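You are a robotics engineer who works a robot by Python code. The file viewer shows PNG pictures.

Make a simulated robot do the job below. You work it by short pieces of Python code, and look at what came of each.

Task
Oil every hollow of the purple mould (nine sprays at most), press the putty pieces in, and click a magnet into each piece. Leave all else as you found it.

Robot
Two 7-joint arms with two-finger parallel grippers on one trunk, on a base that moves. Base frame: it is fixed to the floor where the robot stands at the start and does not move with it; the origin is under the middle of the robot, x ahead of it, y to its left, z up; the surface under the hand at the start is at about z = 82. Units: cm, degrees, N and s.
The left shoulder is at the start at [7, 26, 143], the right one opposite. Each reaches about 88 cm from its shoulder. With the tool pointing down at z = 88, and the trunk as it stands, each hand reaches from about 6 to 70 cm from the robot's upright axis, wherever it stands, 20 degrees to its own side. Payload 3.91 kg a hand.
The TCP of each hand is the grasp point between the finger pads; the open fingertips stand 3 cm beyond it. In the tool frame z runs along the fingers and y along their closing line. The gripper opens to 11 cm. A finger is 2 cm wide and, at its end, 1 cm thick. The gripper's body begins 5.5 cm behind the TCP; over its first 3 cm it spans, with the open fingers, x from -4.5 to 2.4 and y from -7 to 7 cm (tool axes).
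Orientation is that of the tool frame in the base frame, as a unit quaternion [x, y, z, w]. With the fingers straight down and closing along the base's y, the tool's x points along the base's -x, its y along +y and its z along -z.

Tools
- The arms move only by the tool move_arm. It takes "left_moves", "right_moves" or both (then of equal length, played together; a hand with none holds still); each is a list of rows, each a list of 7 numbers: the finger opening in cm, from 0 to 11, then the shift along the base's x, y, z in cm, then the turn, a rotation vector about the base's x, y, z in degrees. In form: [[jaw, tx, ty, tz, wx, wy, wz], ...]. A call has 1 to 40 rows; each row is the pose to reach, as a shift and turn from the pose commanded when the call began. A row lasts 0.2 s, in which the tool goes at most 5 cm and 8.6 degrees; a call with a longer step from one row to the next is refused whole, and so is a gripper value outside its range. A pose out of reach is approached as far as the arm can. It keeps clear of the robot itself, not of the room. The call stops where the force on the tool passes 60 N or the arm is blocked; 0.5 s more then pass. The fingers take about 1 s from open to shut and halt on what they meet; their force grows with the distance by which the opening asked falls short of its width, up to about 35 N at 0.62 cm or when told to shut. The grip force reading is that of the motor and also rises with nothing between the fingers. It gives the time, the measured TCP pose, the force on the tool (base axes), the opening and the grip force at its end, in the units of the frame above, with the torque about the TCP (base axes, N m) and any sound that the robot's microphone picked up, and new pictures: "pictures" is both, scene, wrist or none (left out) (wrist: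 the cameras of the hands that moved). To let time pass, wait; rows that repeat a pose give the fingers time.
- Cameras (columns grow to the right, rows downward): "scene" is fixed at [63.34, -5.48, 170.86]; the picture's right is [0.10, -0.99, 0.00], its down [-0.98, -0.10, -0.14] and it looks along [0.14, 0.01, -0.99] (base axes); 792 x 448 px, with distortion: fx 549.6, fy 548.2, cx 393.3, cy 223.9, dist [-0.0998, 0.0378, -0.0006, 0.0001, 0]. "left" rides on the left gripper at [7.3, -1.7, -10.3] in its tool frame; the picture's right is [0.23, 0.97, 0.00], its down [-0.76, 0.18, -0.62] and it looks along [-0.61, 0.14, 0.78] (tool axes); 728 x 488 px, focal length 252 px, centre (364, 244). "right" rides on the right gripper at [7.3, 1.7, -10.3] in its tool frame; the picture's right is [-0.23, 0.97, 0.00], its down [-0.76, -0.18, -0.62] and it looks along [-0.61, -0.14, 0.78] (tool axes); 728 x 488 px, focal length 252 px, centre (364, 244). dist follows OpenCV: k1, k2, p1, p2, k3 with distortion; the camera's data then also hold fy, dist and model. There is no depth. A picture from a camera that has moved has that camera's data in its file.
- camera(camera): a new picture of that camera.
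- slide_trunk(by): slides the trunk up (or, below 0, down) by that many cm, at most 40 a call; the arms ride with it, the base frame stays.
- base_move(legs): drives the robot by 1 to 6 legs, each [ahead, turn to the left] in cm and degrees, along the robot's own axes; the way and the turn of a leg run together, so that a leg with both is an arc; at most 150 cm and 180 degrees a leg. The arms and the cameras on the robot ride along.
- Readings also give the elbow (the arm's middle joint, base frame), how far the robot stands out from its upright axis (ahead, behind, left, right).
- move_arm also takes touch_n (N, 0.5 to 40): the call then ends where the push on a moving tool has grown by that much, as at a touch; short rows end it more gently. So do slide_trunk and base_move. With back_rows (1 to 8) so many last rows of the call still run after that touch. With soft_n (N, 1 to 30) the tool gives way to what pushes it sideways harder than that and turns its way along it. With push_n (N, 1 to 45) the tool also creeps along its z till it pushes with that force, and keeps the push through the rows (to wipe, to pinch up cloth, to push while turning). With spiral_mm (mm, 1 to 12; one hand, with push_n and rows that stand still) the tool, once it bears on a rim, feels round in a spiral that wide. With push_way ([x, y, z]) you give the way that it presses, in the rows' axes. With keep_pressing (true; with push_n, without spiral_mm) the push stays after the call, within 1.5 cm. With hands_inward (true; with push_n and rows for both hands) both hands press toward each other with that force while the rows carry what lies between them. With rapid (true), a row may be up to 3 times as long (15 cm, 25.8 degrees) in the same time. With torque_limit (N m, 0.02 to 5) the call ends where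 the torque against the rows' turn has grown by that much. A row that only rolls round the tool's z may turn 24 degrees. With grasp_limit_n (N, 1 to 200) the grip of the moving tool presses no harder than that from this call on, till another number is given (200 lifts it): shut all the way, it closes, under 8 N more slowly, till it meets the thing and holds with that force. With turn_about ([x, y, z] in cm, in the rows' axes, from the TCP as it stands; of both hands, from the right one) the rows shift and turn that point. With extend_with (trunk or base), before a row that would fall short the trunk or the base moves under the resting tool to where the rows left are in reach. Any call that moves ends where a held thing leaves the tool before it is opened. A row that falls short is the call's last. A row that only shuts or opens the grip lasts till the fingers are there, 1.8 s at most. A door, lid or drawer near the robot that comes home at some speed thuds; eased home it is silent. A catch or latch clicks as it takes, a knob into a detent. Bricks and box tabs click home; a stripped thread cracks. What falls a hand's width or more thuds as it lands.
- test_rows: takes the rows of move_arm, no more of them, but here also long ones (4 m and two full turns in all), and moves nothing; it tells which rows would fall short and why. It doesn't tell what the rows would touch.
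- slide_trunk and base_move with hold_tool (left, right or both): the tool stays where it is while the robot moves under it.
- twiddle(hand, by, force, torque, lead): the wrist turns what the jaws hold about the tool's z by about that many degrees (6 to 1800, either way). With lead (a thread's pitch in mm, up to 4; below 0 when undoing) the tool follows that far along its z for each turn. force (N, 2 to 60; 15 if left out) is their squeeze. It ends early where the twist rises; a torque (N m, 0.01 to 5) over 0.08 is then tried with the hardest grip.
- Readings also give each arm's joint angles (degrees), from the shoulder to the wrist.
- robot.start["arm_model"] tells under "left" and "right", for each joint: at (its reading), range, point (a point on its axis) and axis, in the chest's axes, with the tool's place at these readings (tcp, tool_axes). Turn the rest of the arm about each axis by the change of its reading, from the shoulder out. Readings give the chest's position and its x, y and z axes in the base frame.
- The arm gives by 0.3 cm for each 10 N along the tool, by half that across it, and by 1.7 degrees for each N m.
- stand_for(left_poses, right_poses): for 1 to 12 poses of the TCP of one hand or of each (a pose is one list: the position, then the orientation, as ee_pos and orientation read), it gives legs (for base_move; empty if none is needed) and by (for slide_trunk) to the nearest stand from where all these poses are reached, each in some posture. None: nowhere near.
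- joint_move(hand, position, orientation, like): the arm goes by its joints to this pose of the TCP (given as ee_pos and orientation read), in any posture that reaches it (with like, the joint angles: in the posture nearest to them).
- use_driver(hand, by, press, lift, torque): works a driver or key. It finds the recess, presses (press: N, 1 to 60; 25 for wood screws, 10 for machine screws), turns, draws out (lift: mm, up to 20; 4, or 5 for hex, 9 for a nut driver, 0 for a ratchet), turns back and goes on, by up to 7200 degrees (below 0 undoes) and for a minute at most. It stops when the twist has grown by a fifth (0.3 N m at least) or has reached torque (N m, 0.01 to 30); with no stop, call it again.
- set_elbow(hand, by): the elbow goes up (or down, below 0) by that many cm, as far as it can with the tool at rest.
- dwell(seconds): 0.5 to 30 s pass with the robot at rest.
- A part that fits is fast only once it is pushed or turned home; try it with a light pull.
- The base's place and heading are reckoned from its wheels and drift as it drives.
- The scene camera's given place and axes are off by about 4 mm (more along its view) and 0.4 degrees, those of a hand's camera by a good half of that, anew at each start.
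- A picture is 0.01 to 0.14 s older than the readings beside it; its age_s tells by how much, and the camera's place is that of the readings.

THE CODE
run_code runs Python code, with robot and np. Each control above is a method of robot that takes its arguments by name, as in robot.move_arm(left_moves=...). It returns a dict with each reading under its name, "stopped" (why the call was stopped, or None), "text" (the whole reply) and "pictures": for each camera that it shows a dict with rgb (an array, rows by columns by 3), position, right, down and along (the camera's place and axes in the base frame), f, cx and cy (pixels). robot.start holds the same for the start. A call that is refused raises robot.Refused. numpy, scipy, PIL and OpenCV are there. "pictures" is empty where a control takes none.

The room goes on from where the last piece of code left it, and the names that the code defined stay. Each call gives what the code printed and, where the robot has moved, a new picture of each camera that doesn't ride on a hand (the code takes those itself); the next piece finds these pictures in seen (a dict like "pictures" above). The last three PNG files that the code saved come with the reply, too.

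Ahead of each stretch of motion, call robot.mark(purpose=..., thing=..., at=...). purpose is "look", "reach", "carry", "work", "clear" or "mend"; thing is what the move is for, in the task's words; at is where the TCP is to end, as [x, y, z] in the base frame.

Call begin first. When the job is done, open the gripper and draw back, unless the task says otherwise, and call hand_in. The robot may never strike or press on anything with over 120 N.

Request:
begin()

```text
The code runs in /workdir/runs/start0.
time: 0.0
left_ee_pos: [52.3, 15.67, 95.75]
left_orientation: [0.0, 1.0, 0.0, 0.0]
left_wrist_force: [-0.4, 0.5, -0.1]
left_moment: [0.01, 0.04, 0.0]
left_opening: 10.99
left_gripper_force: 0.1
left_joint angles: [19.6, -4.3, -12.6, 87.3, 0.9, -107.4, 12.4]
left_elbow: [22.54, 22.64, 108.78]
right_ee_pos: [54.59, -33.02, 106.69]
right_orientation: [0.0, 1.0, 0.0, 0.001]
right_wrist_force: [-0.2, 0.3, -0.1]
right_moment: [0.01, 0.0, -0.02]
right_opening: 11.01
right_gripper_force: 0.0
right_joint angles: [80.3, 40.4, -93.1, 86.3, -80.2, -6.7, 135.5]
right_elbow: [37.28, -48.05, 137.7]
trunk travel left (down, up): [-94.0, 0.0]
robot x, y, heading: [-0.09, -0.2, 0.0]
stands out: [61.1, 28.4, 32.3, 55.4]
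chest position: [0.04, -0.01, 143.05]
chest axes: [[1.0, 0.0, -0.0002], [0.0, 1.0, 0.0001], [0.0002, -0.0001, 1.0]]
at 0 s; pictures: scene
```

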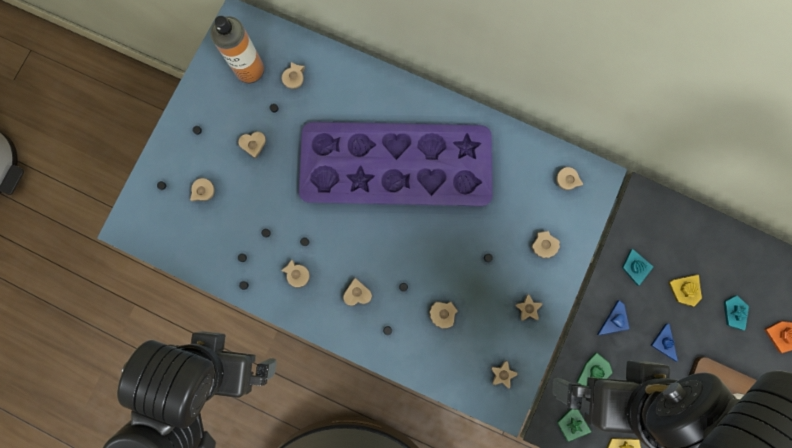

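```python
from PIL import Image
import cv2, json
print(robot.start.keys())
print(robot.start['text'])
print(robot.start['arm_model'])
P={}
for c in ['scene','left','right']:
    r=robot.camera(camera=c)
    P[c]=r['pictures'][c]
    print(c,{k:v for k,v in P[c].items() if k!='rgb'})
im=Image.fromarray(P['scene']['rgb'])
im.resize((1584,896),Image.LANCZOS).save('scene2.png')
Image.fromarray(P['left']['rgb']).resize((1456,976),Image.LANCZOS).save('l.png')
Image.fromarray(P['right']['rgb']).resize((1456,976),Image.LANCZOS).save('r.png')
```

```text
dict_keys(['stopped', 'text', 'time', 'left_ee_pos', 'left_orientation', 'left_wrist_force', 'left_moment', 'left_opening', 'left_gripper_force', 'left_joint angles', 'left_elbow', 'right_ee_pos', 'right_orientation', 'right_wrist_force', 'right_moment', 'right_opening', 'right_gripper_force', 'right_joint angles', 'right_elbow', 'trunk travel left (down, up)', 'robot x, y, heading', 'stands out', 'chest position', 'chest axes', 'pictures', 'arm_model'])
time: 0.0
left_ee_pos: [52.3, 15.67, 95.75]
left_orientation: [0.0, 1.0, 0.0, 0.0]
left_wrist_force: [-0.4, 0.5, -0.1]
left_moment: [0.01, 0.04, 0.0]
left_opening: 10.99
left_gripper_force: 0.1
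left_joint angles: [19.6, -4.3, -12.6, 87.3, 0.9, -107.4, 12.4]
left_elbow: [22.54, 22.64, 108.78]
right_ee_pos: [54.59, -33.02, 106.69]
right_orientation: [0.0, 1.0, 0.0, 0.001]
right_wrist_force: [-0.2, 0.3, -0.1]
right_moment: [0.01, 0.0, -0.02]
right_opening: 11.01
right_gripper_force: 0.0
right_joint angles: [80.3, 40.4, -93.1, 86.3, -80.2, -6.7, 135.5]
right_elbow: [37.28, -48.05, 137.7]
trunk travel left (down, up): [-94.0, 0.0]
robot x, y, heading: [-0.09, -0.2, 0.0]
stands out: [61.1, 28.4, 32.3, 55.4]
chest position: [0.04, -0.01, 143.05]
chest axes: [[1.0, 0.0, -0.0002], [0.0, 1.0, 0.0001], [0.0002, -0.0001, 1.0]]
{'left': {'at': [19.62, -4.27, -12.57, 87.31, 0.89, -107.37, 12.41], 'range': [[-66.0, 170.0], [-23.0, 147.0], [-147.0, 147.0], [2.0, 144.0], [-84.0, 84.0], [-115.0, 115.0], [-172.0, 172.0]], 'point': [[6.97, 18.8, 0.01], [6.97, 26.03, 0.01], [10.78, 25.19, -10.66], [22.49, 22.54, -34.47], [44.94, 17.23, -30.5], [52.17, 15.64, -28.18], [52.17, 15.64, -33.68]], 'axis': [[0.0, -1.0, 0.0001], [0.9419, 0.0, 0.336], [-0.3351, 0.0746, 0.9392], [-0.2293, -0.9733, -0.0045], [-0.2918, 0.0643, 0.9543], [-0.2149, -0.9766, 0.0001], [-0.0002, 0.0002, 1.0]], 'slides': [False, False, False, False, False, False, False], 'tcp': [52.17, 15.64, -47.18], 'tool_axes': [[-1.0, 0.0, -0.0002], [0.0, 1.0, -0.0002], [0.0002, -0.0002, -1.0]]}, 'right': {'at': [80.32, 40.39, -93.05, 86.3, -80.19, -6.73, 135.54], 'range': [[-66.0, 170.0], [-23.0, 147.0], [-147.0, 147.0], [2.0, 144.0], [-84.0, 84.0], [-115.0, 115.0], [-172.0, 172.0]], 'point': [[6.97, -18.76, 0.01], [6.97, -26.0, 0.01], [15.5, -33.35, -1.44], [37.34, -48.16, -5.32], [55.22, -33.67, -9.61], [54.58, -33.04, -17.31], [54.58, -33.04, -22.81]], 'axis': [[0.0, -1.0, 0.0001], [-0.1679, -0.0001, -0.9858], [0.7508, -0.648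, -0.1278], [0.2017, 0.0407, 0.9786], [0.7087, -0.6957, -0.1171], [0.7005, 0.7136, 0.0], [0.0, -0.0001, -1.0]], 'slides': [False, False, False, False, False, False, False], 'tcp': [54.58, -33.04, -36.31], 'tool_axes': [[-1.0, 0.0001, 0.0], [0.0001, 1.0, -0.0001], [0.0, -0.0001, -1.0]]}}
scene {'position': array([ 63.34,  -5.48, 170.86]), 'right': array([ 0.1039, -0.9946,  0.    ]), 'down': array([-0.9841, -0.1028, -0.1447]), 'along': array([ 0.1439,  0.015 , -0.9895]), 'f': 549.6, 'cx': 393.3, 'cy': 223.9, 'fy': 548.2, 'dist': array([-0.0998,  0.0378, -0.0006,  0.0001,  0.    ]), 'model': 'radial', 'age_s': 0.041}
left {'position': array([ 44.96,  13.85, 106.1 ]), 'right': array([-2.266e-01,  9.739e-01, -1.000e-04]), 'down': array([0.7617, 0.1772, 0.6233]), 'along': array([ 0.6071,  0.1412, -0.782 ]), 'f': 251.8, 'cx': 364.0, 'cy': 244.0, 'age_s': 0.034}
right {'position': array([ 47.28, -31.3 , 117.  ]), 'right': array([2.283e-01, 9.736e-01, 9.000e-04]), 'down': array([ 0.76  , -0.1788,  0.6249]), 'along': array([ 0.6085, -0.1419, -0.7807]), 'f': 251.8, 'cx': 364.0, 'cy': 244.0, 'age_s': 0.034}
at 0 s; pictures: scene2.png, l.png, r.png
```

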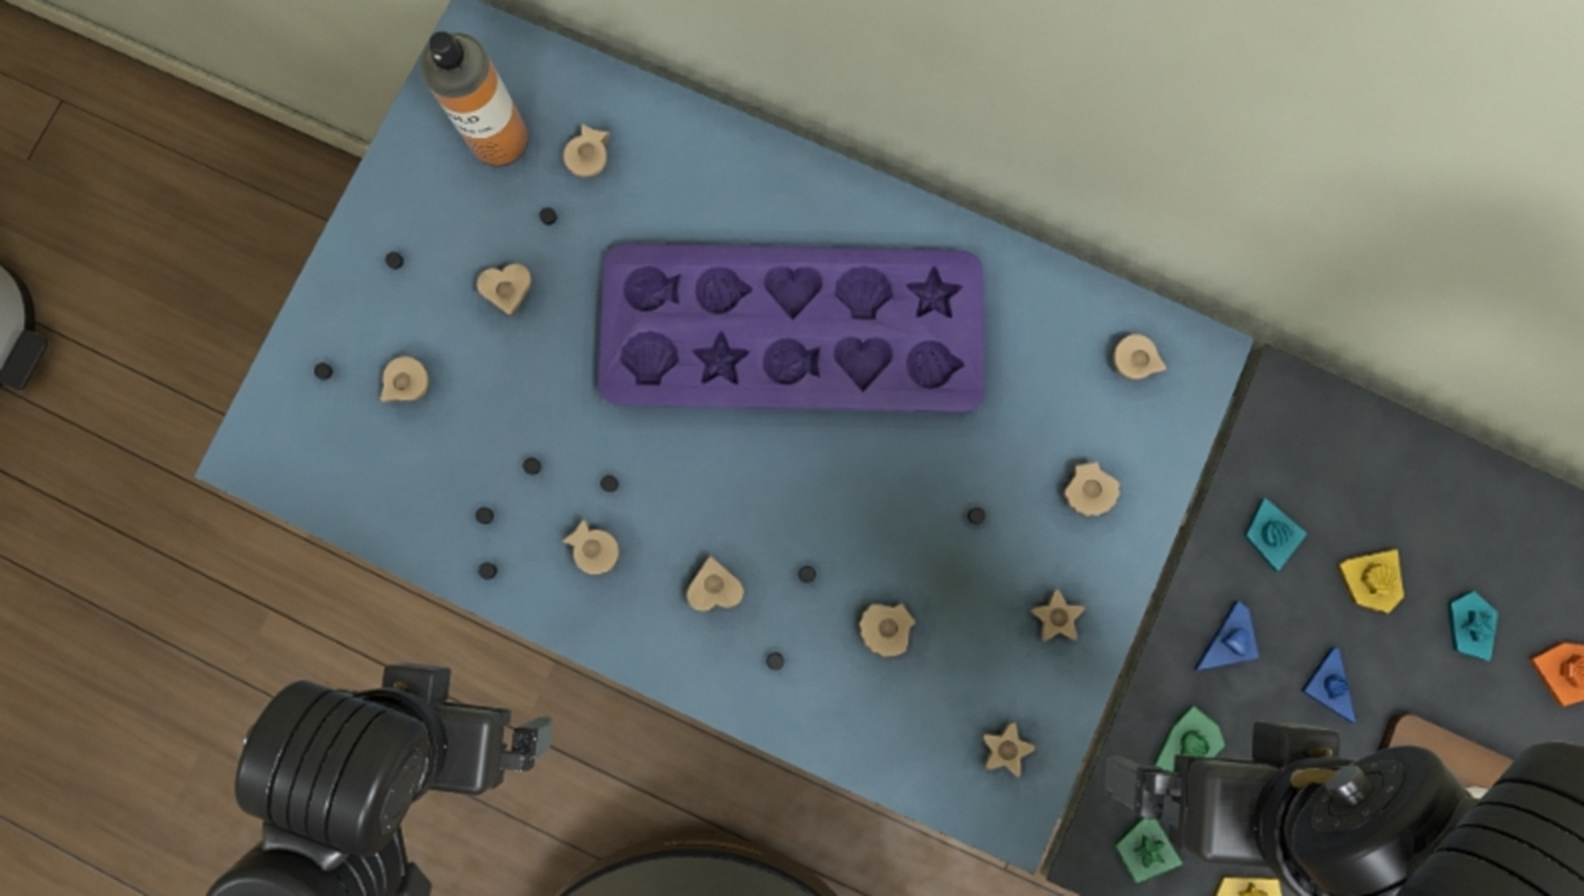

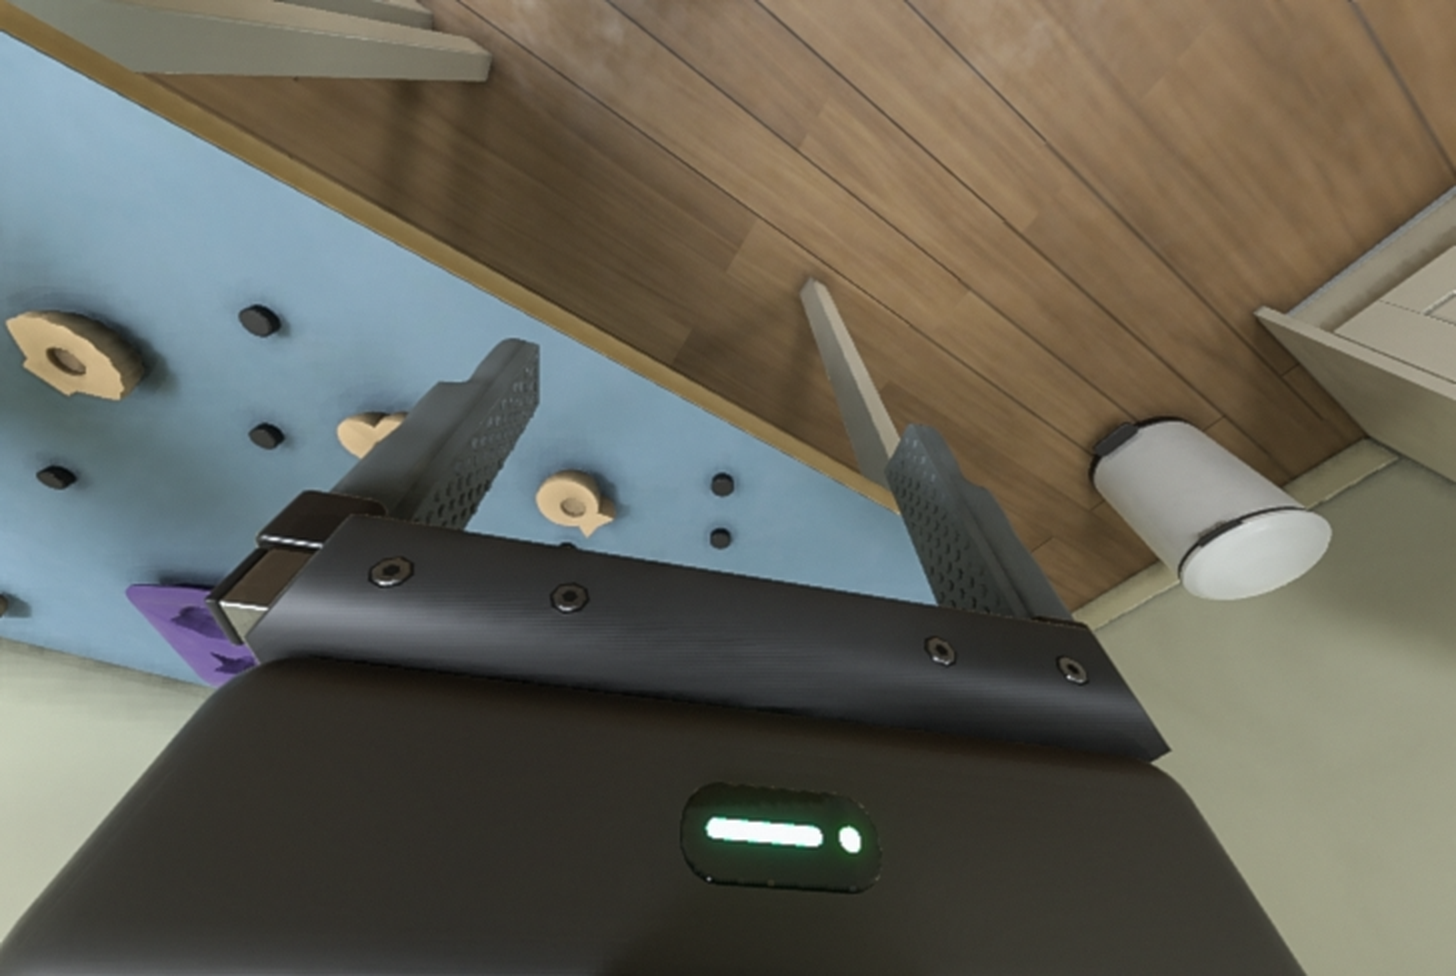

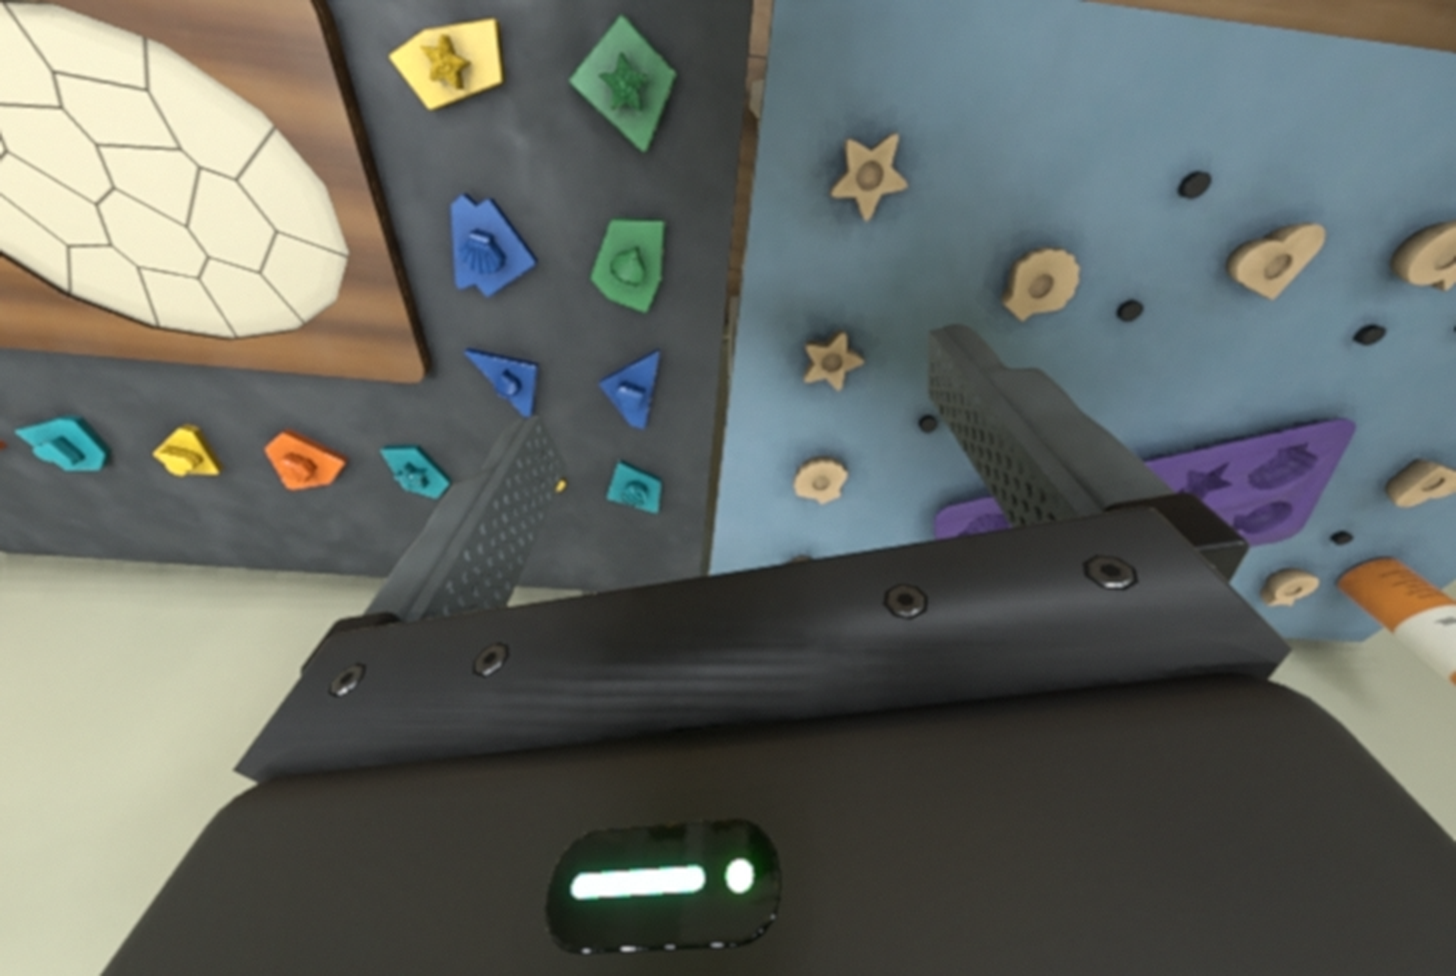

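```python
from scipy.spatial.transform import Rotation as Rot
def cam_R(p): return np.array([p['right'],p['down'],p['along']])
def Kof(p): return np.array([[p['f'],0,p['cx']],[0,p.get('fy',p['f']),p['cy']],[0,0,1.]])
def ray(p,uv):
    uv=np.array(uv,float).reshape(-1,1,2)
    n=cv2.undistortPoints(uv,Kof(p),np.array(p.get('dist',np.zeros(5)),float)).reshape(-1,2)
    d=np.c_[n,np.ones(len(n))]@cam_R(p)
    return d/np.linalg.norm(d,axis=1,keepdims=True)
def onz(p,uv,z):
    d=ray(p,uv); o=np.array(p['position'])
    X=o+d*((z-o[2])/d[:,2])[:,None]
    return X[0] if np.ndim(uv)==1 else X
def proj(p,X):
    X=np.array(X,float); one=X.ndim==1
    c=(X.reshape(-1,3)-p['position'])@cam_R(p).T
    uv,_=cv2.projectPoints(c,np.zeros(3),np.zeros(3),Kof(p),np.array(p.get('dist',np.zeros(5)),float))
    uv=uv.reshape(-1,2)
    return uv[0] if one else uv
def tri(obs):
    A=np.zeros((3,3));b=np.zeros(3)
    for p,uv in obs:
        d=ray(p,uv)[0];M=np.eye(3)-np.outer(d,d);A+=M;b+=M@p['position']
    X=np.linalg.solve(A,b)
    return X,[np.round(proj(p,X)-np.array(uv),1) for p,uv in obs]
def crop(p,x0,y0,x1,y1,s,name):
    Image.fromarray(p['rgb']).crop((x0,y0,x1,y1)).resize(((x1-x0)*s,(y1-y0)*s),Image.BICUBIC).save(name)
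def ortho(p,x0,x1,y0,y1,z,s):
    # image: up=+x, left=+y
    xs=np.arange(x1,x0,-1/s);ys=np.arange(y1,y0,-1/s)
    X,Y=np.meshgrid(xs,ys,indexing='ij')
    uv=proj(p,np.c_[X.ravel(),Y.ravel(),np.full(X.size,z)]).reshape(*X.shape,2).astype(np.float32)
    return cv2.remap(p['rgb'],uv[...,0],uv[...,1],cv2.INTER_CUBIC)
# average scene pics
def avg(c,n=6):
    ps=[robot.camera(camera=c)['pictures'][c] for i in range(n)]
    p=dict(ps[0]);p['rgb']=np.clip(np.mean([q['rgb'] for q in ps],0)+.5,0,255).astype(np.uint8)
    return p
S0=avg('scene',10);L0=avg('left');R0=avg('right')
crop(S0,190,0,320,110,9,'a.png')
crop(S0,285,105,505,220,7,'b.png')
for n,obs in dict(mag1=[(S0,(387.5,330.3)),(L0,(129.5,160.3)),(R0,(597,92))],
  mag2=[(S0,(403.3,287)),(L0,(133,218)),(R0,(564.5,155.3))],
  mag3=[(S0,(487.7,258)),(L0,(28,238.5)),(R0,(464,212))],
  mag4=[(S0,(243.5,285.3)),(L0,(361,242))],
  shell=[(S0,(444,313.7)),(L0,(33,180)),(R0,(520,143))],
  star=[(S0,(504,374.5)),(R0,(435,87.5))]).items():
    print(n,tri(obs))
```

```text
mag1 (array([58.49815984, -5.34244061, 82.52462898]), [array([1.8, 4. ]), array([5.7, 1.9]), array([-0.1,  4.1])])
mag2 (array([65.66049147, -7.16961255, 82.47277635]), [array([2. , 3.5]), array([5.4, 1.9]), array([0.1, 2.2])])
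mag3 (array([ 71.81044111, -20.36509783,  82.30183019]), [array([2.5, 2.9]), array([6.1, 1.8]), array([0.9, 0.9])])
mag4 (array([63.61708686, 18.35842383, 82.04583978]), [array([3.6, 0.9]), array([4.4, 2.1])])
shell (array([ 62.06942552, -13.91760258,  83.61947839]), [array([1.9, 3.8]), array([7.2, 2.2]), array([0.6, 2.7])])
star (array([ 53.64817764, -24.0697367 ,  81.47508846]), [array([-1.3,  1.6]), array([-1.3,  2.9])])
at 0 s; pictures: a.png, b.png
```

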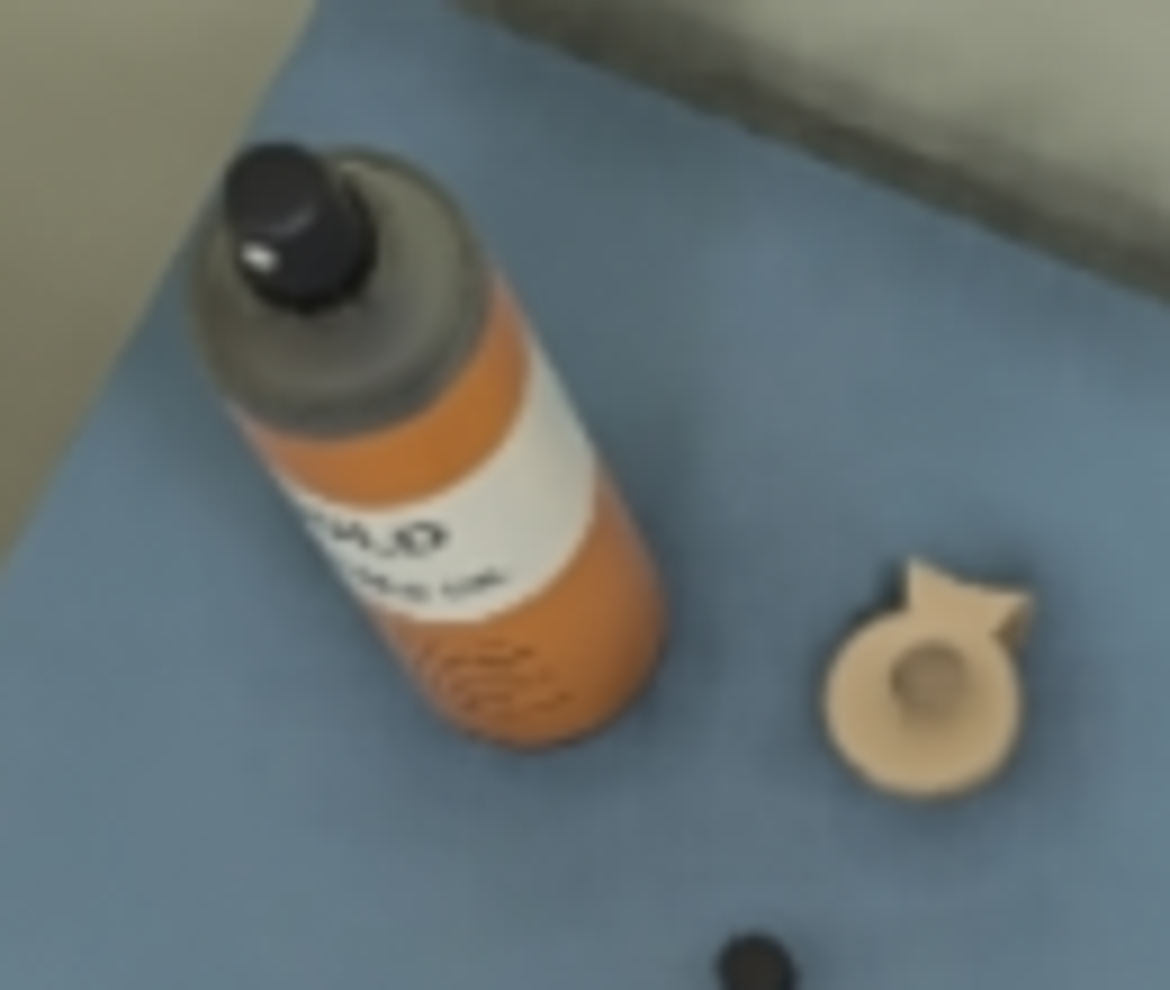

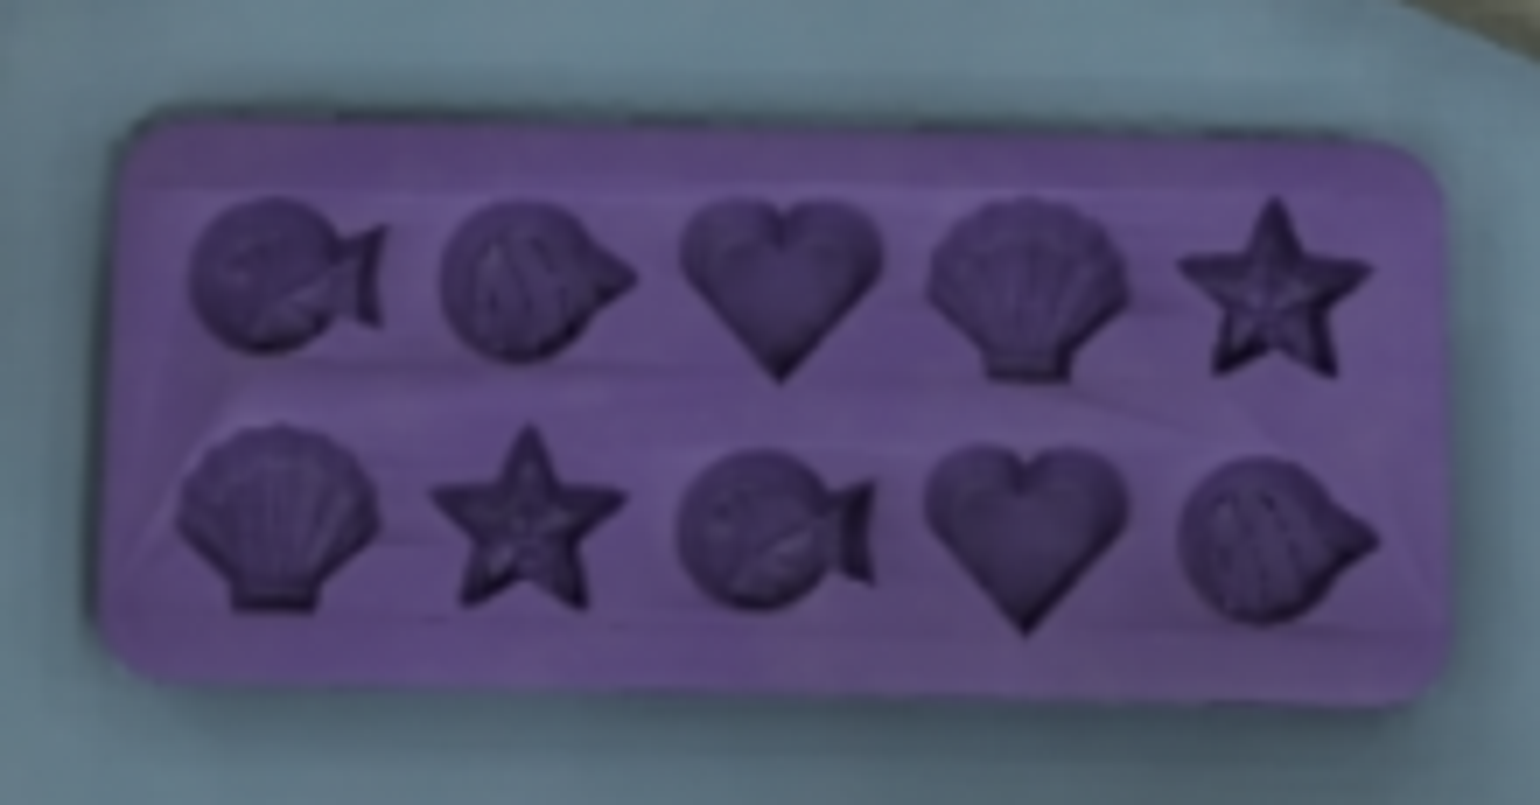

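```python
pts=dict(bottle_base=(249.3,68),c1=(98,238),c2=(522,437),c3=(627,170),c4=(228,0),
 fishA=(293,76),heartA=(252,143),conchA=(202,190),fishB=(296,274),heartB=(357,292),shellA=(443,314),starA=(529,308),starB=(504,374),shellB=(546,244),conchB=(569,178),
 m0=(274,108),m1=(197,130),m2=(161,185),m3=(266,233),m4=(305,241),m5=(242,257),m6=(243,285),m7=(403,287),m8=(387,330),m9=(487,258),
 mo1=(301,121),mo2=(492,124),mo3=(492,206),mo4=(298,202))
for k,v in pts.items(): print(k,np.round(onz(S0,v,82),1))
b=onz(S0,(249.3,68),82)
for z in range(82,108,2): print(z,proj(S0,[b[0],b[1],z]).round(1))
O=ortho(S0,40,115,-45,45,82,14)
Image.fromarray(O).save('o.png')
crop(R0,640,250,728,360,9,'a.png')
crop(L0,0,130,380,280,4,'b.png')
```

```text
bottle_base [100.8  23.5  82. ]
c1 [68.7 44.8 82. ]
c2 [ 44.5 -27.8  82. ]
c3 [ 89.5 -42.4  82. ]
c4 [113.4  29.4  82. ]
fishA [100.1  15.7  82. ]
heartA [87.5 21.  82. ]
conchA [78.6 28.2 82. ]
fishB [66.5 10.7 82. ]
heartB [64.6  0.5 82. ]
shellA [ 62.5 -13.6  82. ]
starA [ 64.9 -27.3  82. ]
starB [ 54.1 -24.1  82. ]
shellB [ 75.5 -29.4  82. ]
conchB [ 87.  -32.5  82. ]
m0 [94.  18.1 82. ]
m1 [88.9 30.8 82. ]
m2 [78.8 35.4 82. ]
m3 [72.6 16.5 82. ]
m4 [72.   9.9 82. ]
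m5 [68.2 19.9 82. ]
m6 [63.7 19.1 82. ]
m7 [66.2 -6.8 82. ]
m8 [59.1 -4.9 82. ]
m9 [ 72.3 -19.9  82. ]
mo1 [92.2 13.2 82. ]
mo2 [ 95.  -18.9  82. ]
mo3 [ 80.9 -20.   82. ]
mo4 [78.3 11.9 82. ]
82 [249.3  68. ]
84 [246.3  63.1]
86 [243.2  57.9]
88 [240.   52.6]
90 [236.6  46.9]
92 [233.   41.1]
94 [229.3  35. ]
96 [225.5  28.6]
98 [221.4  21.8]
100 [217.1  14.8]
102 [212.7   7.4]
104 [208.   -0.4]
106 [203.1  -8.5]
at 0 s; pictures: o.png, a.png, b.png
```

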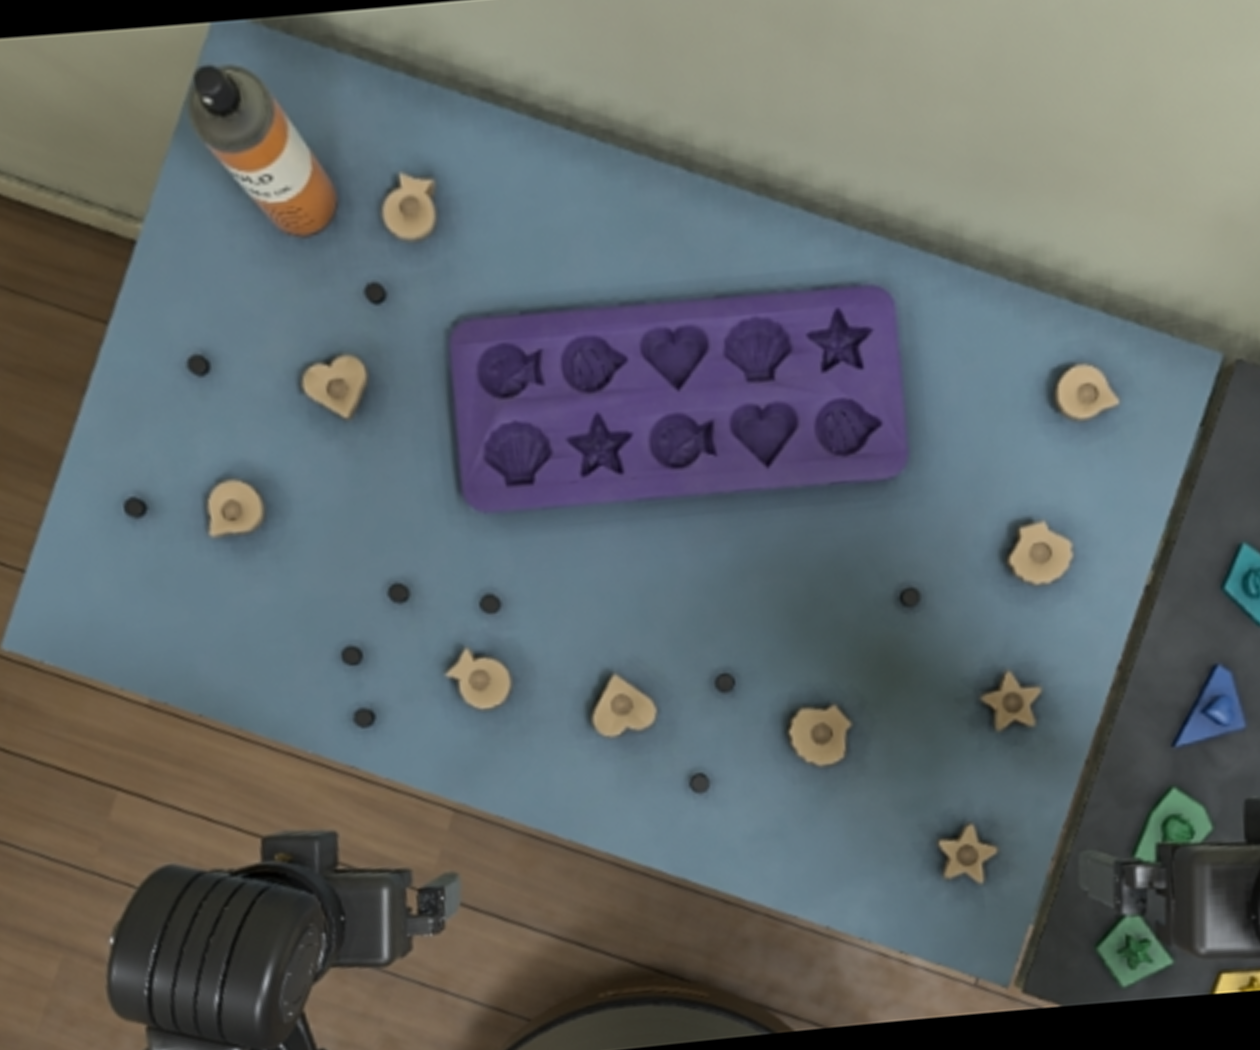

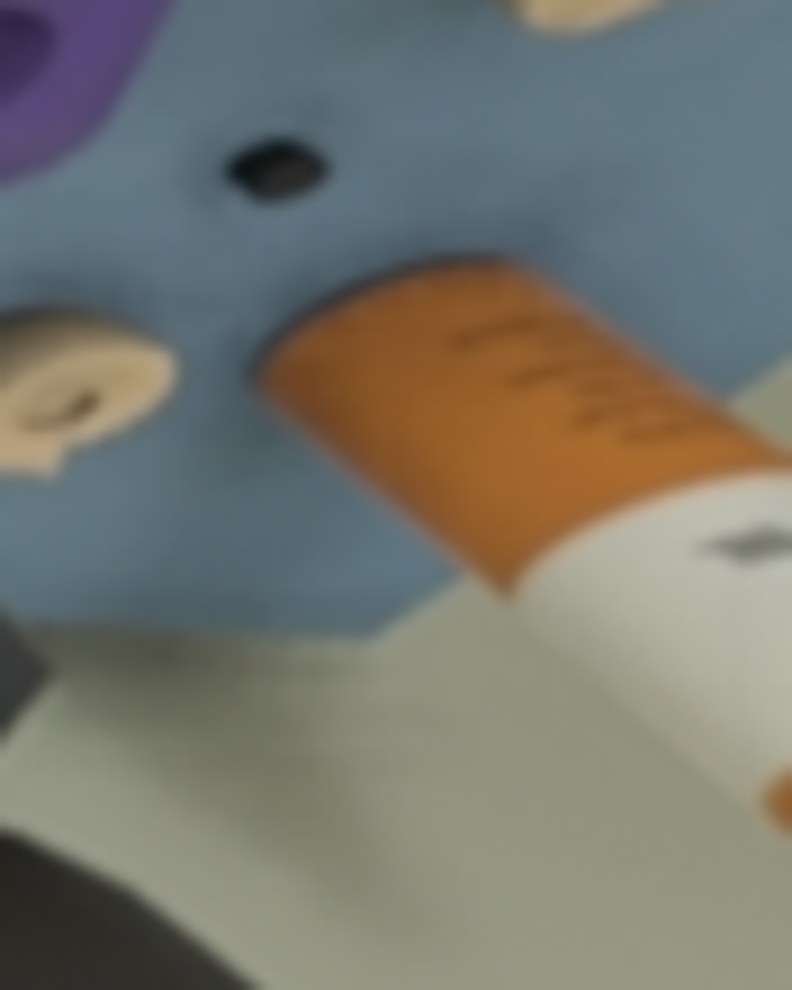

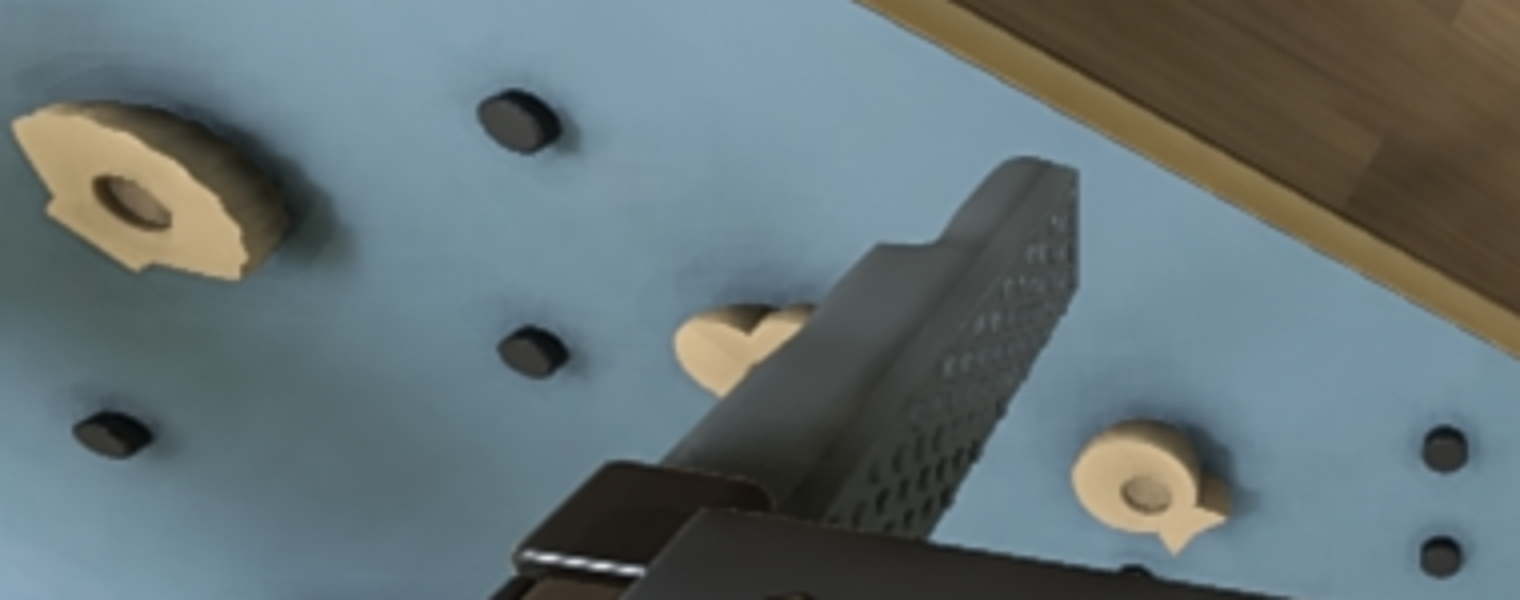

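```python
for k,uv in dict(legR=(244,33),legR2=(215,7),legL=(406,141),bin=(560,225),wallfloor1=(600,277),wallfloor2=(690,232)).items(): print(k,onz(L0,uv,0).round(1))
nW=np.array([0.949,-0.316,0]);tW=np.array([0.316,0.949,0])
for z in (20,30,40): print('base front',z,onz(S0,(355,423),z).round(1),onz(S0,(282,447),z).round(1),onz(S0,(416,447),z).round(1))
print('wall floor scene',[ (onz(S0,uv,0)@nW).round(1) for uv in [(100,47),(175,77),(20,12)]])
AM=robot.start['arm_model']
def fk(h,q,chest=None,full=False):
    m=AM[h];R=np.eye(3);t=np.zeros(3);ptsj=[];axs=[]
    for i in range(7):
        p=np.array(m['point'][i]);a=np.array(m['axis'][i]);a=a/np.linalg.norm(a)
        ptsj.append(R@p+t);axs.append(R@a)
        Ri=Rot.from_rotvec(a*np.radians(q[i]-m['at'][i])).as_matrix()
        t=R@(p-Ri@p)+t;R=R@Ri
    P_=R@np.array(m['tcp'])+t;T=R@np.array(m['tool_axes']).T
    ptsj=np.array(ptsj);axs=np.array(axs)
    if chest is not None:
        c,C=chest;P_=C@P_+c;T=C@T;ptsj=ptsj@C.T+c;axs=axs@C.T
    return (P_,T,ptsj,axs) if full else (P_,T)
for h in AM: 
    print(h,fk(h,robot.start[h+'_joint angles'],(np.array(robot.start['chest position']),np.array(robot.start['chest axes']).T),True)[:3])
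    print(fk(h,[0,0,0,0,0,0,0],None,True))
# nozzle azimuth
top=onz(S0,(190+277/9-.5,190/9-.5),98);print(top)
for h in (96.6,97,97.3,97.6):
    d=onz(S0,(190+258/9-.5,257/9-.5),h)-top;print(h,np.hypot(*d[:2]).round(2),np.degrees(np.arctan2(d[1],d[0])).round(0))
crop(S0,100,320,300,448,6,'a.png')
crop(S0,540,350,792,448,5,'b.png')
```

```text
legR [ 51.2 -24.5   0. ]
legR2 [ 46.8 -32.8   0. ]
legL [71.3 37.5  0. ]
bin [ 92.7 127.2   0. ]
wallfloor1 [119.9 177.    0. ]
wallfloor2 [ 81.2 196.    0. ]
base front 20 [30.7  1.4 20. ] [22.2 20.1 20. ] [ 26.1 -15.4  20. ]
base front 30 [32.8  0.9 30. ] [24.9 18.4 30. ] [ 28.6 -14.8  30. ]
base front 40 [35.   0.5 40. ] [27.6 16.7 40. ] [ 31.  -14.1  40. ]
wall floor scene [np.float64(99.0), np.float64(99.8), np.float64(99.1)]
left (array([52.16718885, 15.59258   , 95.8451265 ]), array([[-9.99999310e-01,  6.74650634e-04, -1.00248803e-03],
       [ 6.75027536e-04,  9.99999747e-01, -3.15820744e-04],
       [ 1.00227465e-03, -3.16497180e-04, -9.99999513e-01]]), array([[  7.010002  ,  18.789999  , 143.060486  ],
       [  7.01000225,  26.019999  , 143.061209  ],
       [ 10.81399512,  25.17513379, 132.38944966],
       [ 22.51007973,  22.51213204, 108.57406048],
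       [ 44.95922824,  17.18786559, 112.52974549],
       [ 52.19003374,  15.59477822, 114.84511312],
       [ 52.18342061,  15.59414176, 109.34511699]]))
(array([  6.99071802,  26.02176485, -87.79510658]), array([[-9.99999999e-01, -8.80568135e-05,  1.86014094e-04],
       [-8.80665441e-05,  9.99999980e-01, -2.67357041e-04],
       [-1.85990551e-04, -2.67373419e-04, -9.99999987e-01]]), array([[ 6.97000000e+00,  1.88000000e+01,  1.00000000e-02],
       [ 6.97024277e+00,  2.60300000e+01,  9.95802284e-03],
       [ 6.97626563e+00,  2.60358458e+01, -1.13509631e+01],
       [ 1.00860489e+01,  2.60307914e+01, -3.78347680e+01],
       [ 6.98743105e+00,  2.60242739e+01, -6.10373115e+01],
       [ 6.99119476e+00,  2.60233071e+01, -6.87951067e+01],
       [ 6.99090707e+00,  2.60226744e+01, -7.42951066e+01]]), array([[ 0.00000000e+00, -9.99999995e-01,  9.99999995e-05],
       [ 9.99999975e-01, -3.35767584e-05,  2.20386155e-04],
       [-2.79870313e-04,  1.51351548e-04,  9.99999949e-01],
       [ 1.10571749e-04, -9.99999982e-01,  1.55232758e-04],
       [ 9.99999972e-01,  7.84046344e-05,  2.24111170e-04],
       [ 8.62268381e-05, -9.99999973e-01,  2.15031233e-04],
       [-1.86014086e-04,  2.67357031e-04,  9.99999947e-01]]))
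right (array([ 54.56871232, -33.0704632 , 106.68710309]), array([[-9.99998574e-01, -5.58354489e-04, -1.60970489e-03],
       [-5.57624726e-04,  9.99999762e-01, -4.41333136e-04],
       [ 1.60996091e-03, -4.40434895e-04, -9.99998637e-01]]), array([[  7.010002  , -18.770001  , 143.05673   ],
       [  7.01000175, -26.010001  , 143.056006  ],
       [ 15.53793964, -33.36136603, 141.60080376],
       [ 37.37271311, -48.17495628, 137.70512074],
       [ 55.24878995, -33.68855081, 133.38672532],
       [ 54.59929758, -33.06397787, 125.68707785],
       [ 54.59044423, -33.0658552 , 120.18708515]]))
(array([  6.99245459, -26.00351659, -87.79096062]), array([[-9.99999933e-01, -1.95891179e-04,  3.26188150e-04],
       [-1.95896650e-04,  9.99999991e-01, -1.67438799e-05],
       [-3.26174863e-04, -1.68077779e-05, -9.99999952e-01]]), array([[ 6.97000000e+00, -1.87600000e+01,  1.00000000e-02],
       [ 6.96928631e+00, -2.59999999e+01,  1.06022628e-02],
       [ 6.97414556e+00, -2.59924639e+01, -1.13421868e+01],
       [ 1.00794575e+01, -2.60009960e+01, -3.78324315e+01],
       [ 6.99330435e+00, -2.60022236e+01, -6.10387724e+01],
       [ 6.98587208e+00, -2.60041560e+01, -6.87909618e+01],
       [ 6.98805145e+00, -2.60046406e+01, -7.42909614e+01]]), array([[ 0.00000000e+00, -9.99999995e-01,  9.99999995e-05],
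       [-9.99999969e-01, -1.44482116e-06, -2.48155180e-04],
       [ 2.57435688e-04, -1.26910433e-04, -9.99999959e-01],
       [ 9.17415313e-05, -9.99999987e-01,  1.29254130e-04],
       [-9.99999945e-01, -1.27521832e-04, -3.06835759e-04],
       [ 1.34665178e-04, -9.99999987e-01,  8.81504788e-05],
       [ 3.26188148e-04, -1.67438798e-05, -9.99999947e-01]]))
[101.02576094  23.68545479  98.        ]
96.6 0.83 126.0
97 0.86 143.0
97.3 0.93 155.0
97.6 1.03 165.0
at 0 s; pictures: a.png, b.png
```

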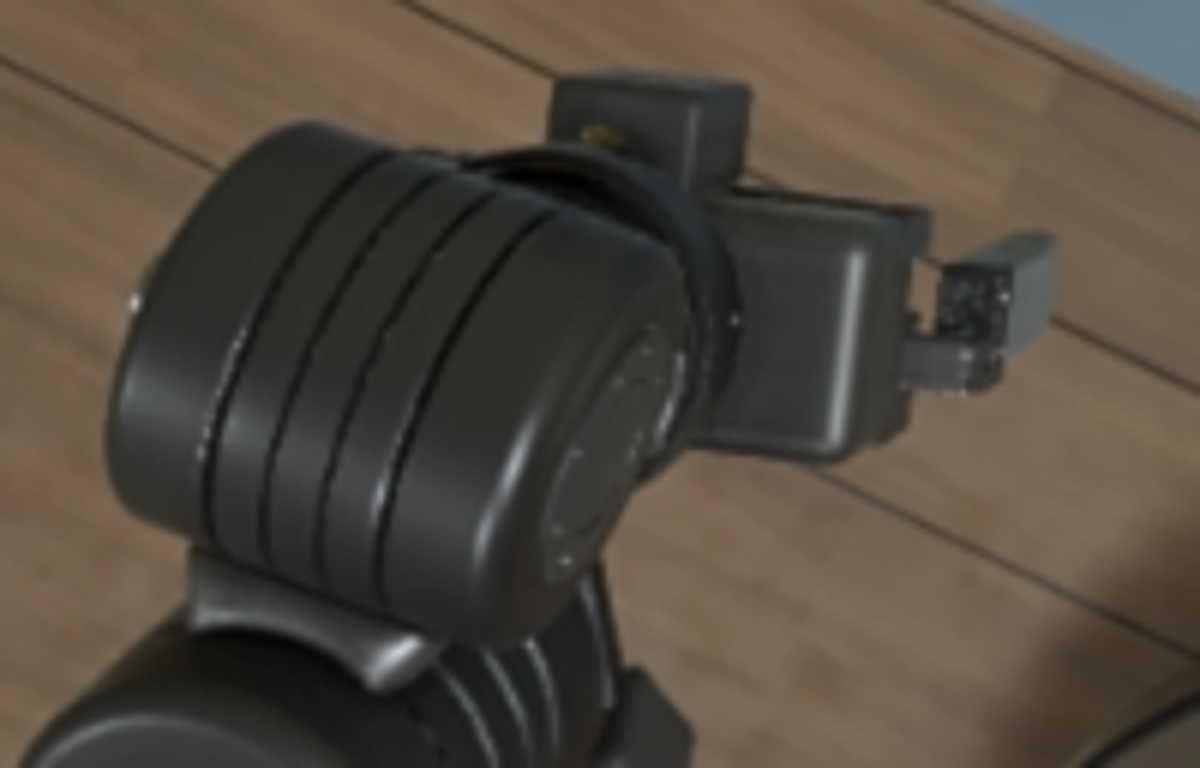

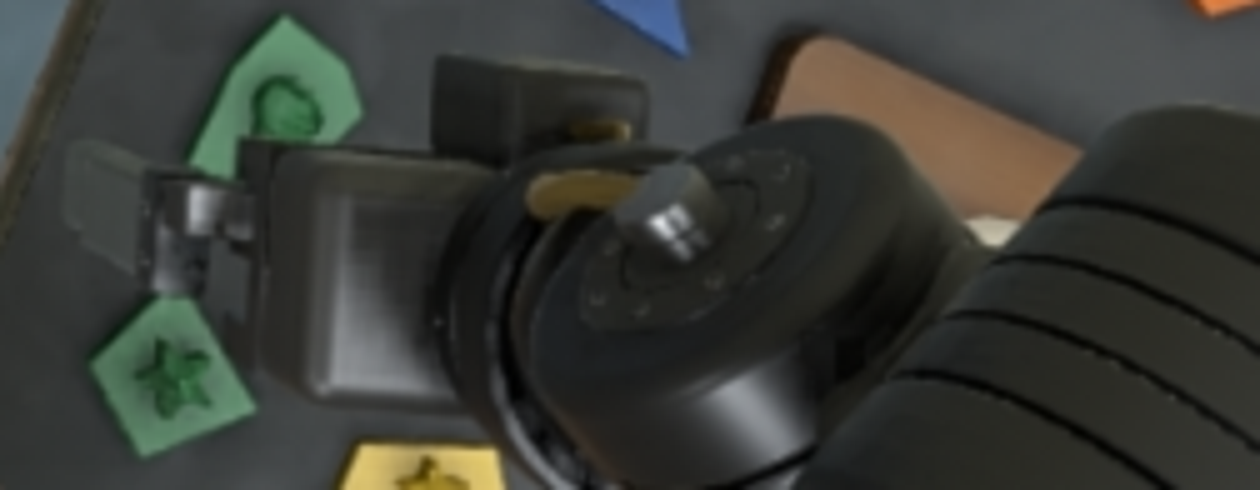

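```python
from scipy.optimize import least_squares
def Rz(a): return Rot.from_euler('z',a,degrees=True).as_matrix()
def Rv(v,a): v=np.array(v,float);return Rot.from_rotvec(v/np.linalg.norm(v)*np.radians(a)).as_matrix()
DOWN=np.diag([-1.,1,-1])
def down(yaw): return Rz(yaw)@DOWN
def side(az,pitch,camtop):  # tool z toward azimuth az, pitched down by pitch
    z=np.array([np.cos(np.radians(pitch)),0,-np.sin(np.radians(pitch))])
    x=np.array([np.sin(np.radians(pitch)),0,np.cos(np.radians(pitch))])*(1 if camtop else -1)
    return Rz(az)@np.c_[x,np.cross(z,x),z]
def ik(h,p,R,chest,q0,w=0.02):
    rg=np.array(AM[h]['range']);mid=rg.mean(1);half=(rg[:,1]-rg[:,0])/2
    q=np.clip(np.array(q0,float),rg[:,0]+1,rg[:,1]-1)
    for it in range(60):
        P_,T,pj,ax=fk(h,q,chest,True)
        e=np.r_[p-P_,Rot.from_matrix(R@T.T).as_rotvec()*20]
        J=np.r_[np.cross(ax,P_-pj).T,ax.T*20]*np.pi/180
        Ji=J.T@np.linalg.inv(J@J.T+1e-3*np.eye(6))
        g=-((q-mid)/half)**5*8
        dq=Ji@e+(np.eye(7)-Ji@J)@g*(1 if it<45 else 0)
        dq*=min(1,15/np.abs(dq).max()) if np.abs(dq).max()>0 else 1
        q=np.clip(q+dq,rg[:,0],rg[:,1])
    P_,T,pj,ax=fk(h,q,chest,True)
    err=np.linalg.norm(np.r_[p-P_,Rot.from_matrix(R@T.T).as_rotvec()*20])
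    return q,err,(half-np.abs(q-mid)).min(),pj[3]
rng=np.random.default_rng(0)
def best(h,p,R,chest,n=8):
    rg=np.array(AM[h]['range']);out=[]
    for i in range(n):
        q,err,m,el=ik(h,np.array(p,float),R,chest,rng.uniform(rg[:,0],rg[:,1])*.7)
        if err<.1: out.append((round(m),q.round(0),el.round(0)))
    out.sort(key=lambda a:-a[0]);return out[:2]
def spray_poses(target,az,th,D,Rg_rel,hg=8.,):
    # bottle frame: x nozzle, z axis
    B=Rz(az)@Rv([0,1,0],th)
    noz=np.array(target)-B[:,0]*D
    return B,noz-B[:,2]*hg,B@Rg_rel,noz+B[:,2]*0.8
for st in [(36,13,-5,131),(36,13,-15,131)]:
    ch=(np.array([st[0],st[1],st[3]],float),Rz(st[2]));print('stand',st)
    for ct in (True,False):
        Rg=side(55,25,ct);print(' camtop',ct,best('right',[100.8,23.5,90],Rg,ch))
        for tg in ([85.6,8.5,83],[87.6,-15,83]):
            B,pg,Rs,pb=spray_poses(tg,78,60,15,Rz(150).T@Rg)
            print('   spray',pg.round(0),best('right',pg,Rs,ch))
    for tg in ([85.6,8.5,83],[87.6,-15,83]):
        B,pg,Rs,pb=spray_poses(tg,78,60,15,np.eye(3))
        for yaw in (0,-90):
            print('  press',yaw,best('left',pb+B[:,2]*3,B@down(yaw-90),ch))
```

```text
stand (36, 13, -5, 131)
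 camtop True [(22, array([  53.,   -1.,  -81.,   53.,  -10.,   -3., -127.]), array([ 71., -12., 109.])), (22, array([  55.,   -1.,  -86.,   53.,   -8.,   -3., -122.]), array([ 72., -12., 109.]))]
   spray [83. -6. 92.] [(8, array([ -5., -15., -36.,  96.,  66.,   2., 104.]), array([41., -2., 95.])), (8, array([ -5., -15., -36.,  96.,  66.,   2., 104.]), array([41., -2., 95.]))]
   spray [ 85. -29.  92.] [(31, array([ -3.,  12., -21., 104.,  53., -20., 120.]), array([ 41., -20.,  94.])), (20, array([ -6.,  -3.,  -1., 105.,  33., -14., 111.]), array([ 40., -11.,  93.]))]
 camtop False [(20, array([ 48.,  -3., -67.,  52., -18.,  -5.,  41.]), array([ 70., -11., 107.])), (20, array([ 47.,  -3., -65.,  52., -19.,  -6.,  39.]), array([ 70., -11., 106.]))]
   spray [83. -6. 92.] [(8, array([ -5., -15., -36.,  96.,  67.,   2., -76.]), array([41., -2., 95.])), (8, array([ -5., -15., -36.,  96.,  67.,   2., -76.]), array([41., -2., 95.]))]
   spray [ 85. -29.  92.] [(32, array([ -4.,   9., -17., 104.,  50., -19., -61.]), array([ 40., -19.,  93.])), (29, array([ -3.,  13., -22., 104.,  55., -20., -59.]), array([ 41., -21.,  94.]))]
  press 0 [(33, array([ 55.,  21., -67.,  89., -51.,   7., 135.]), array([ 76.,  47., 111.])), (29, array([ 52.,  20., -62.,  88., -55.,   6., 133.]), array([ 76.,  46., 110.]))]
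  press -90 [(37, array([ 57.,  22., -72.,  90., -47.,   9.,  47.]), array([ 77.,  47., 112.])), (31, array([ 53.,  20., -64.,  89., -53.,   6.,  44.]), array([ 76.,  46., 110.]))]
  press 0 [(3, array([ 64., -20., -68.,  33., -50.,  13., 120.]), array([ 75.,  20., 117.])), (2, array([ 63., -21., -63.,  30., -52.,  10., 115.]), array([ 75.,  20., 117.]))]
  press -90 [(7, array([ 68., -16., -90.,  42., -33.,  22.,  51.]), array([ 77.,  22., 118.])), (6, array([ 68., -17., -87.,  41., -36.,  21.,  48.]), array([ 77.,  22., 118.]))]
stand (36, 13, -15, 131)
 camtop True [(3, array([  56.,  -20.,  -90.,   28.,  -10.,   12., -124.]), array([ 68.,  -6., 112.])), (3, array([  58.,  -20.,  -96.,   29.,   -7.,   12., -117.]), array([ 68.,  -6., 112.]))]
   spray [83. -6. 92.] [(6, array([ -1., -17., -43.,  88.,  65.,   1., 106.]), array([41., -1., 95.])), (5, array([ -2., -18., -41.,  88.,  63.,   2., 105.]), array([40., -1., 96.]))]
   spray [ 85. -29.  92.] [(20, array([  1.,  -3., -13.,  98.,  35., -14., 112.]), array([ 40., -12.,  93.])), (20, array([  1.,  -3., -13.,  98.,  36., -14., 112.]), array([ 40., -12.,  93.]))]
 camtop False [(3, array([ 57., -20., -91.,  28., -10.,  12.,  57.]), array([ 68.,  -6., 112.])), (1, array([ 53., -22., -72.,  24., -20.,   9.,  37.]), array([ 67.,  -5., 111.]))]
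   spray [83. -6. 92.] [(6, array([ -1., -17., -44.,  87.,  67.,  -0., -74.]), array([41., -2., 95.])), (6, array([ -1., -17., -45.,  87.,  67.,  -0., -73.]), array([41., -2., 95.]))]
   spray [ 85. -29.  92.] [(25, array([  8.,  14., -39.,  95.,  59., -23., -55.]), array([ 42., -23.,  94.])), (24, array([  2.,   1., -19.,  97.,  41., -16., -65.]), array([ 40., -15.,  93.]))]
  press 0 [(30, array([ 44.,  32., -53., 100., -54.,   1., 137.]), array([ 78.,  47., 108.])), (28, array([ 43.,  31., -52., 100., -56.,   1., 136.]), array([ 78.,  47., 108.]))]
  press -90 [(37, array([ 49.,  34., -63., 101., -47.,   4.,  49.]), array([ 79.,  48., 111.])), (29, array([ 44.,  32., -53., 100., -55.,   1.,  46.]), array([ 78.,  47., 108.]))]
  press 0 [(1, array([  86.,   -6., -137.,   65.,   17.,   14., -171.]), array([ 84.,  21., 126.])), (1, array([  86.,   -6., -137.,   65.,   17.,   14., -171.]), array([ 84.,  21., 126.]))]
  press -90 [(24, array([ 65.,   1., -83.,  62., -33.,   9.,  54.]), array([ 82.,  25., 115.])), (24, array([ 67.,   1., -87.,  63., -30.,  11.,  57.]), array([ 83.,  25., 116.]))]
at 0 s; pictures: none, as the robot has not moved
```

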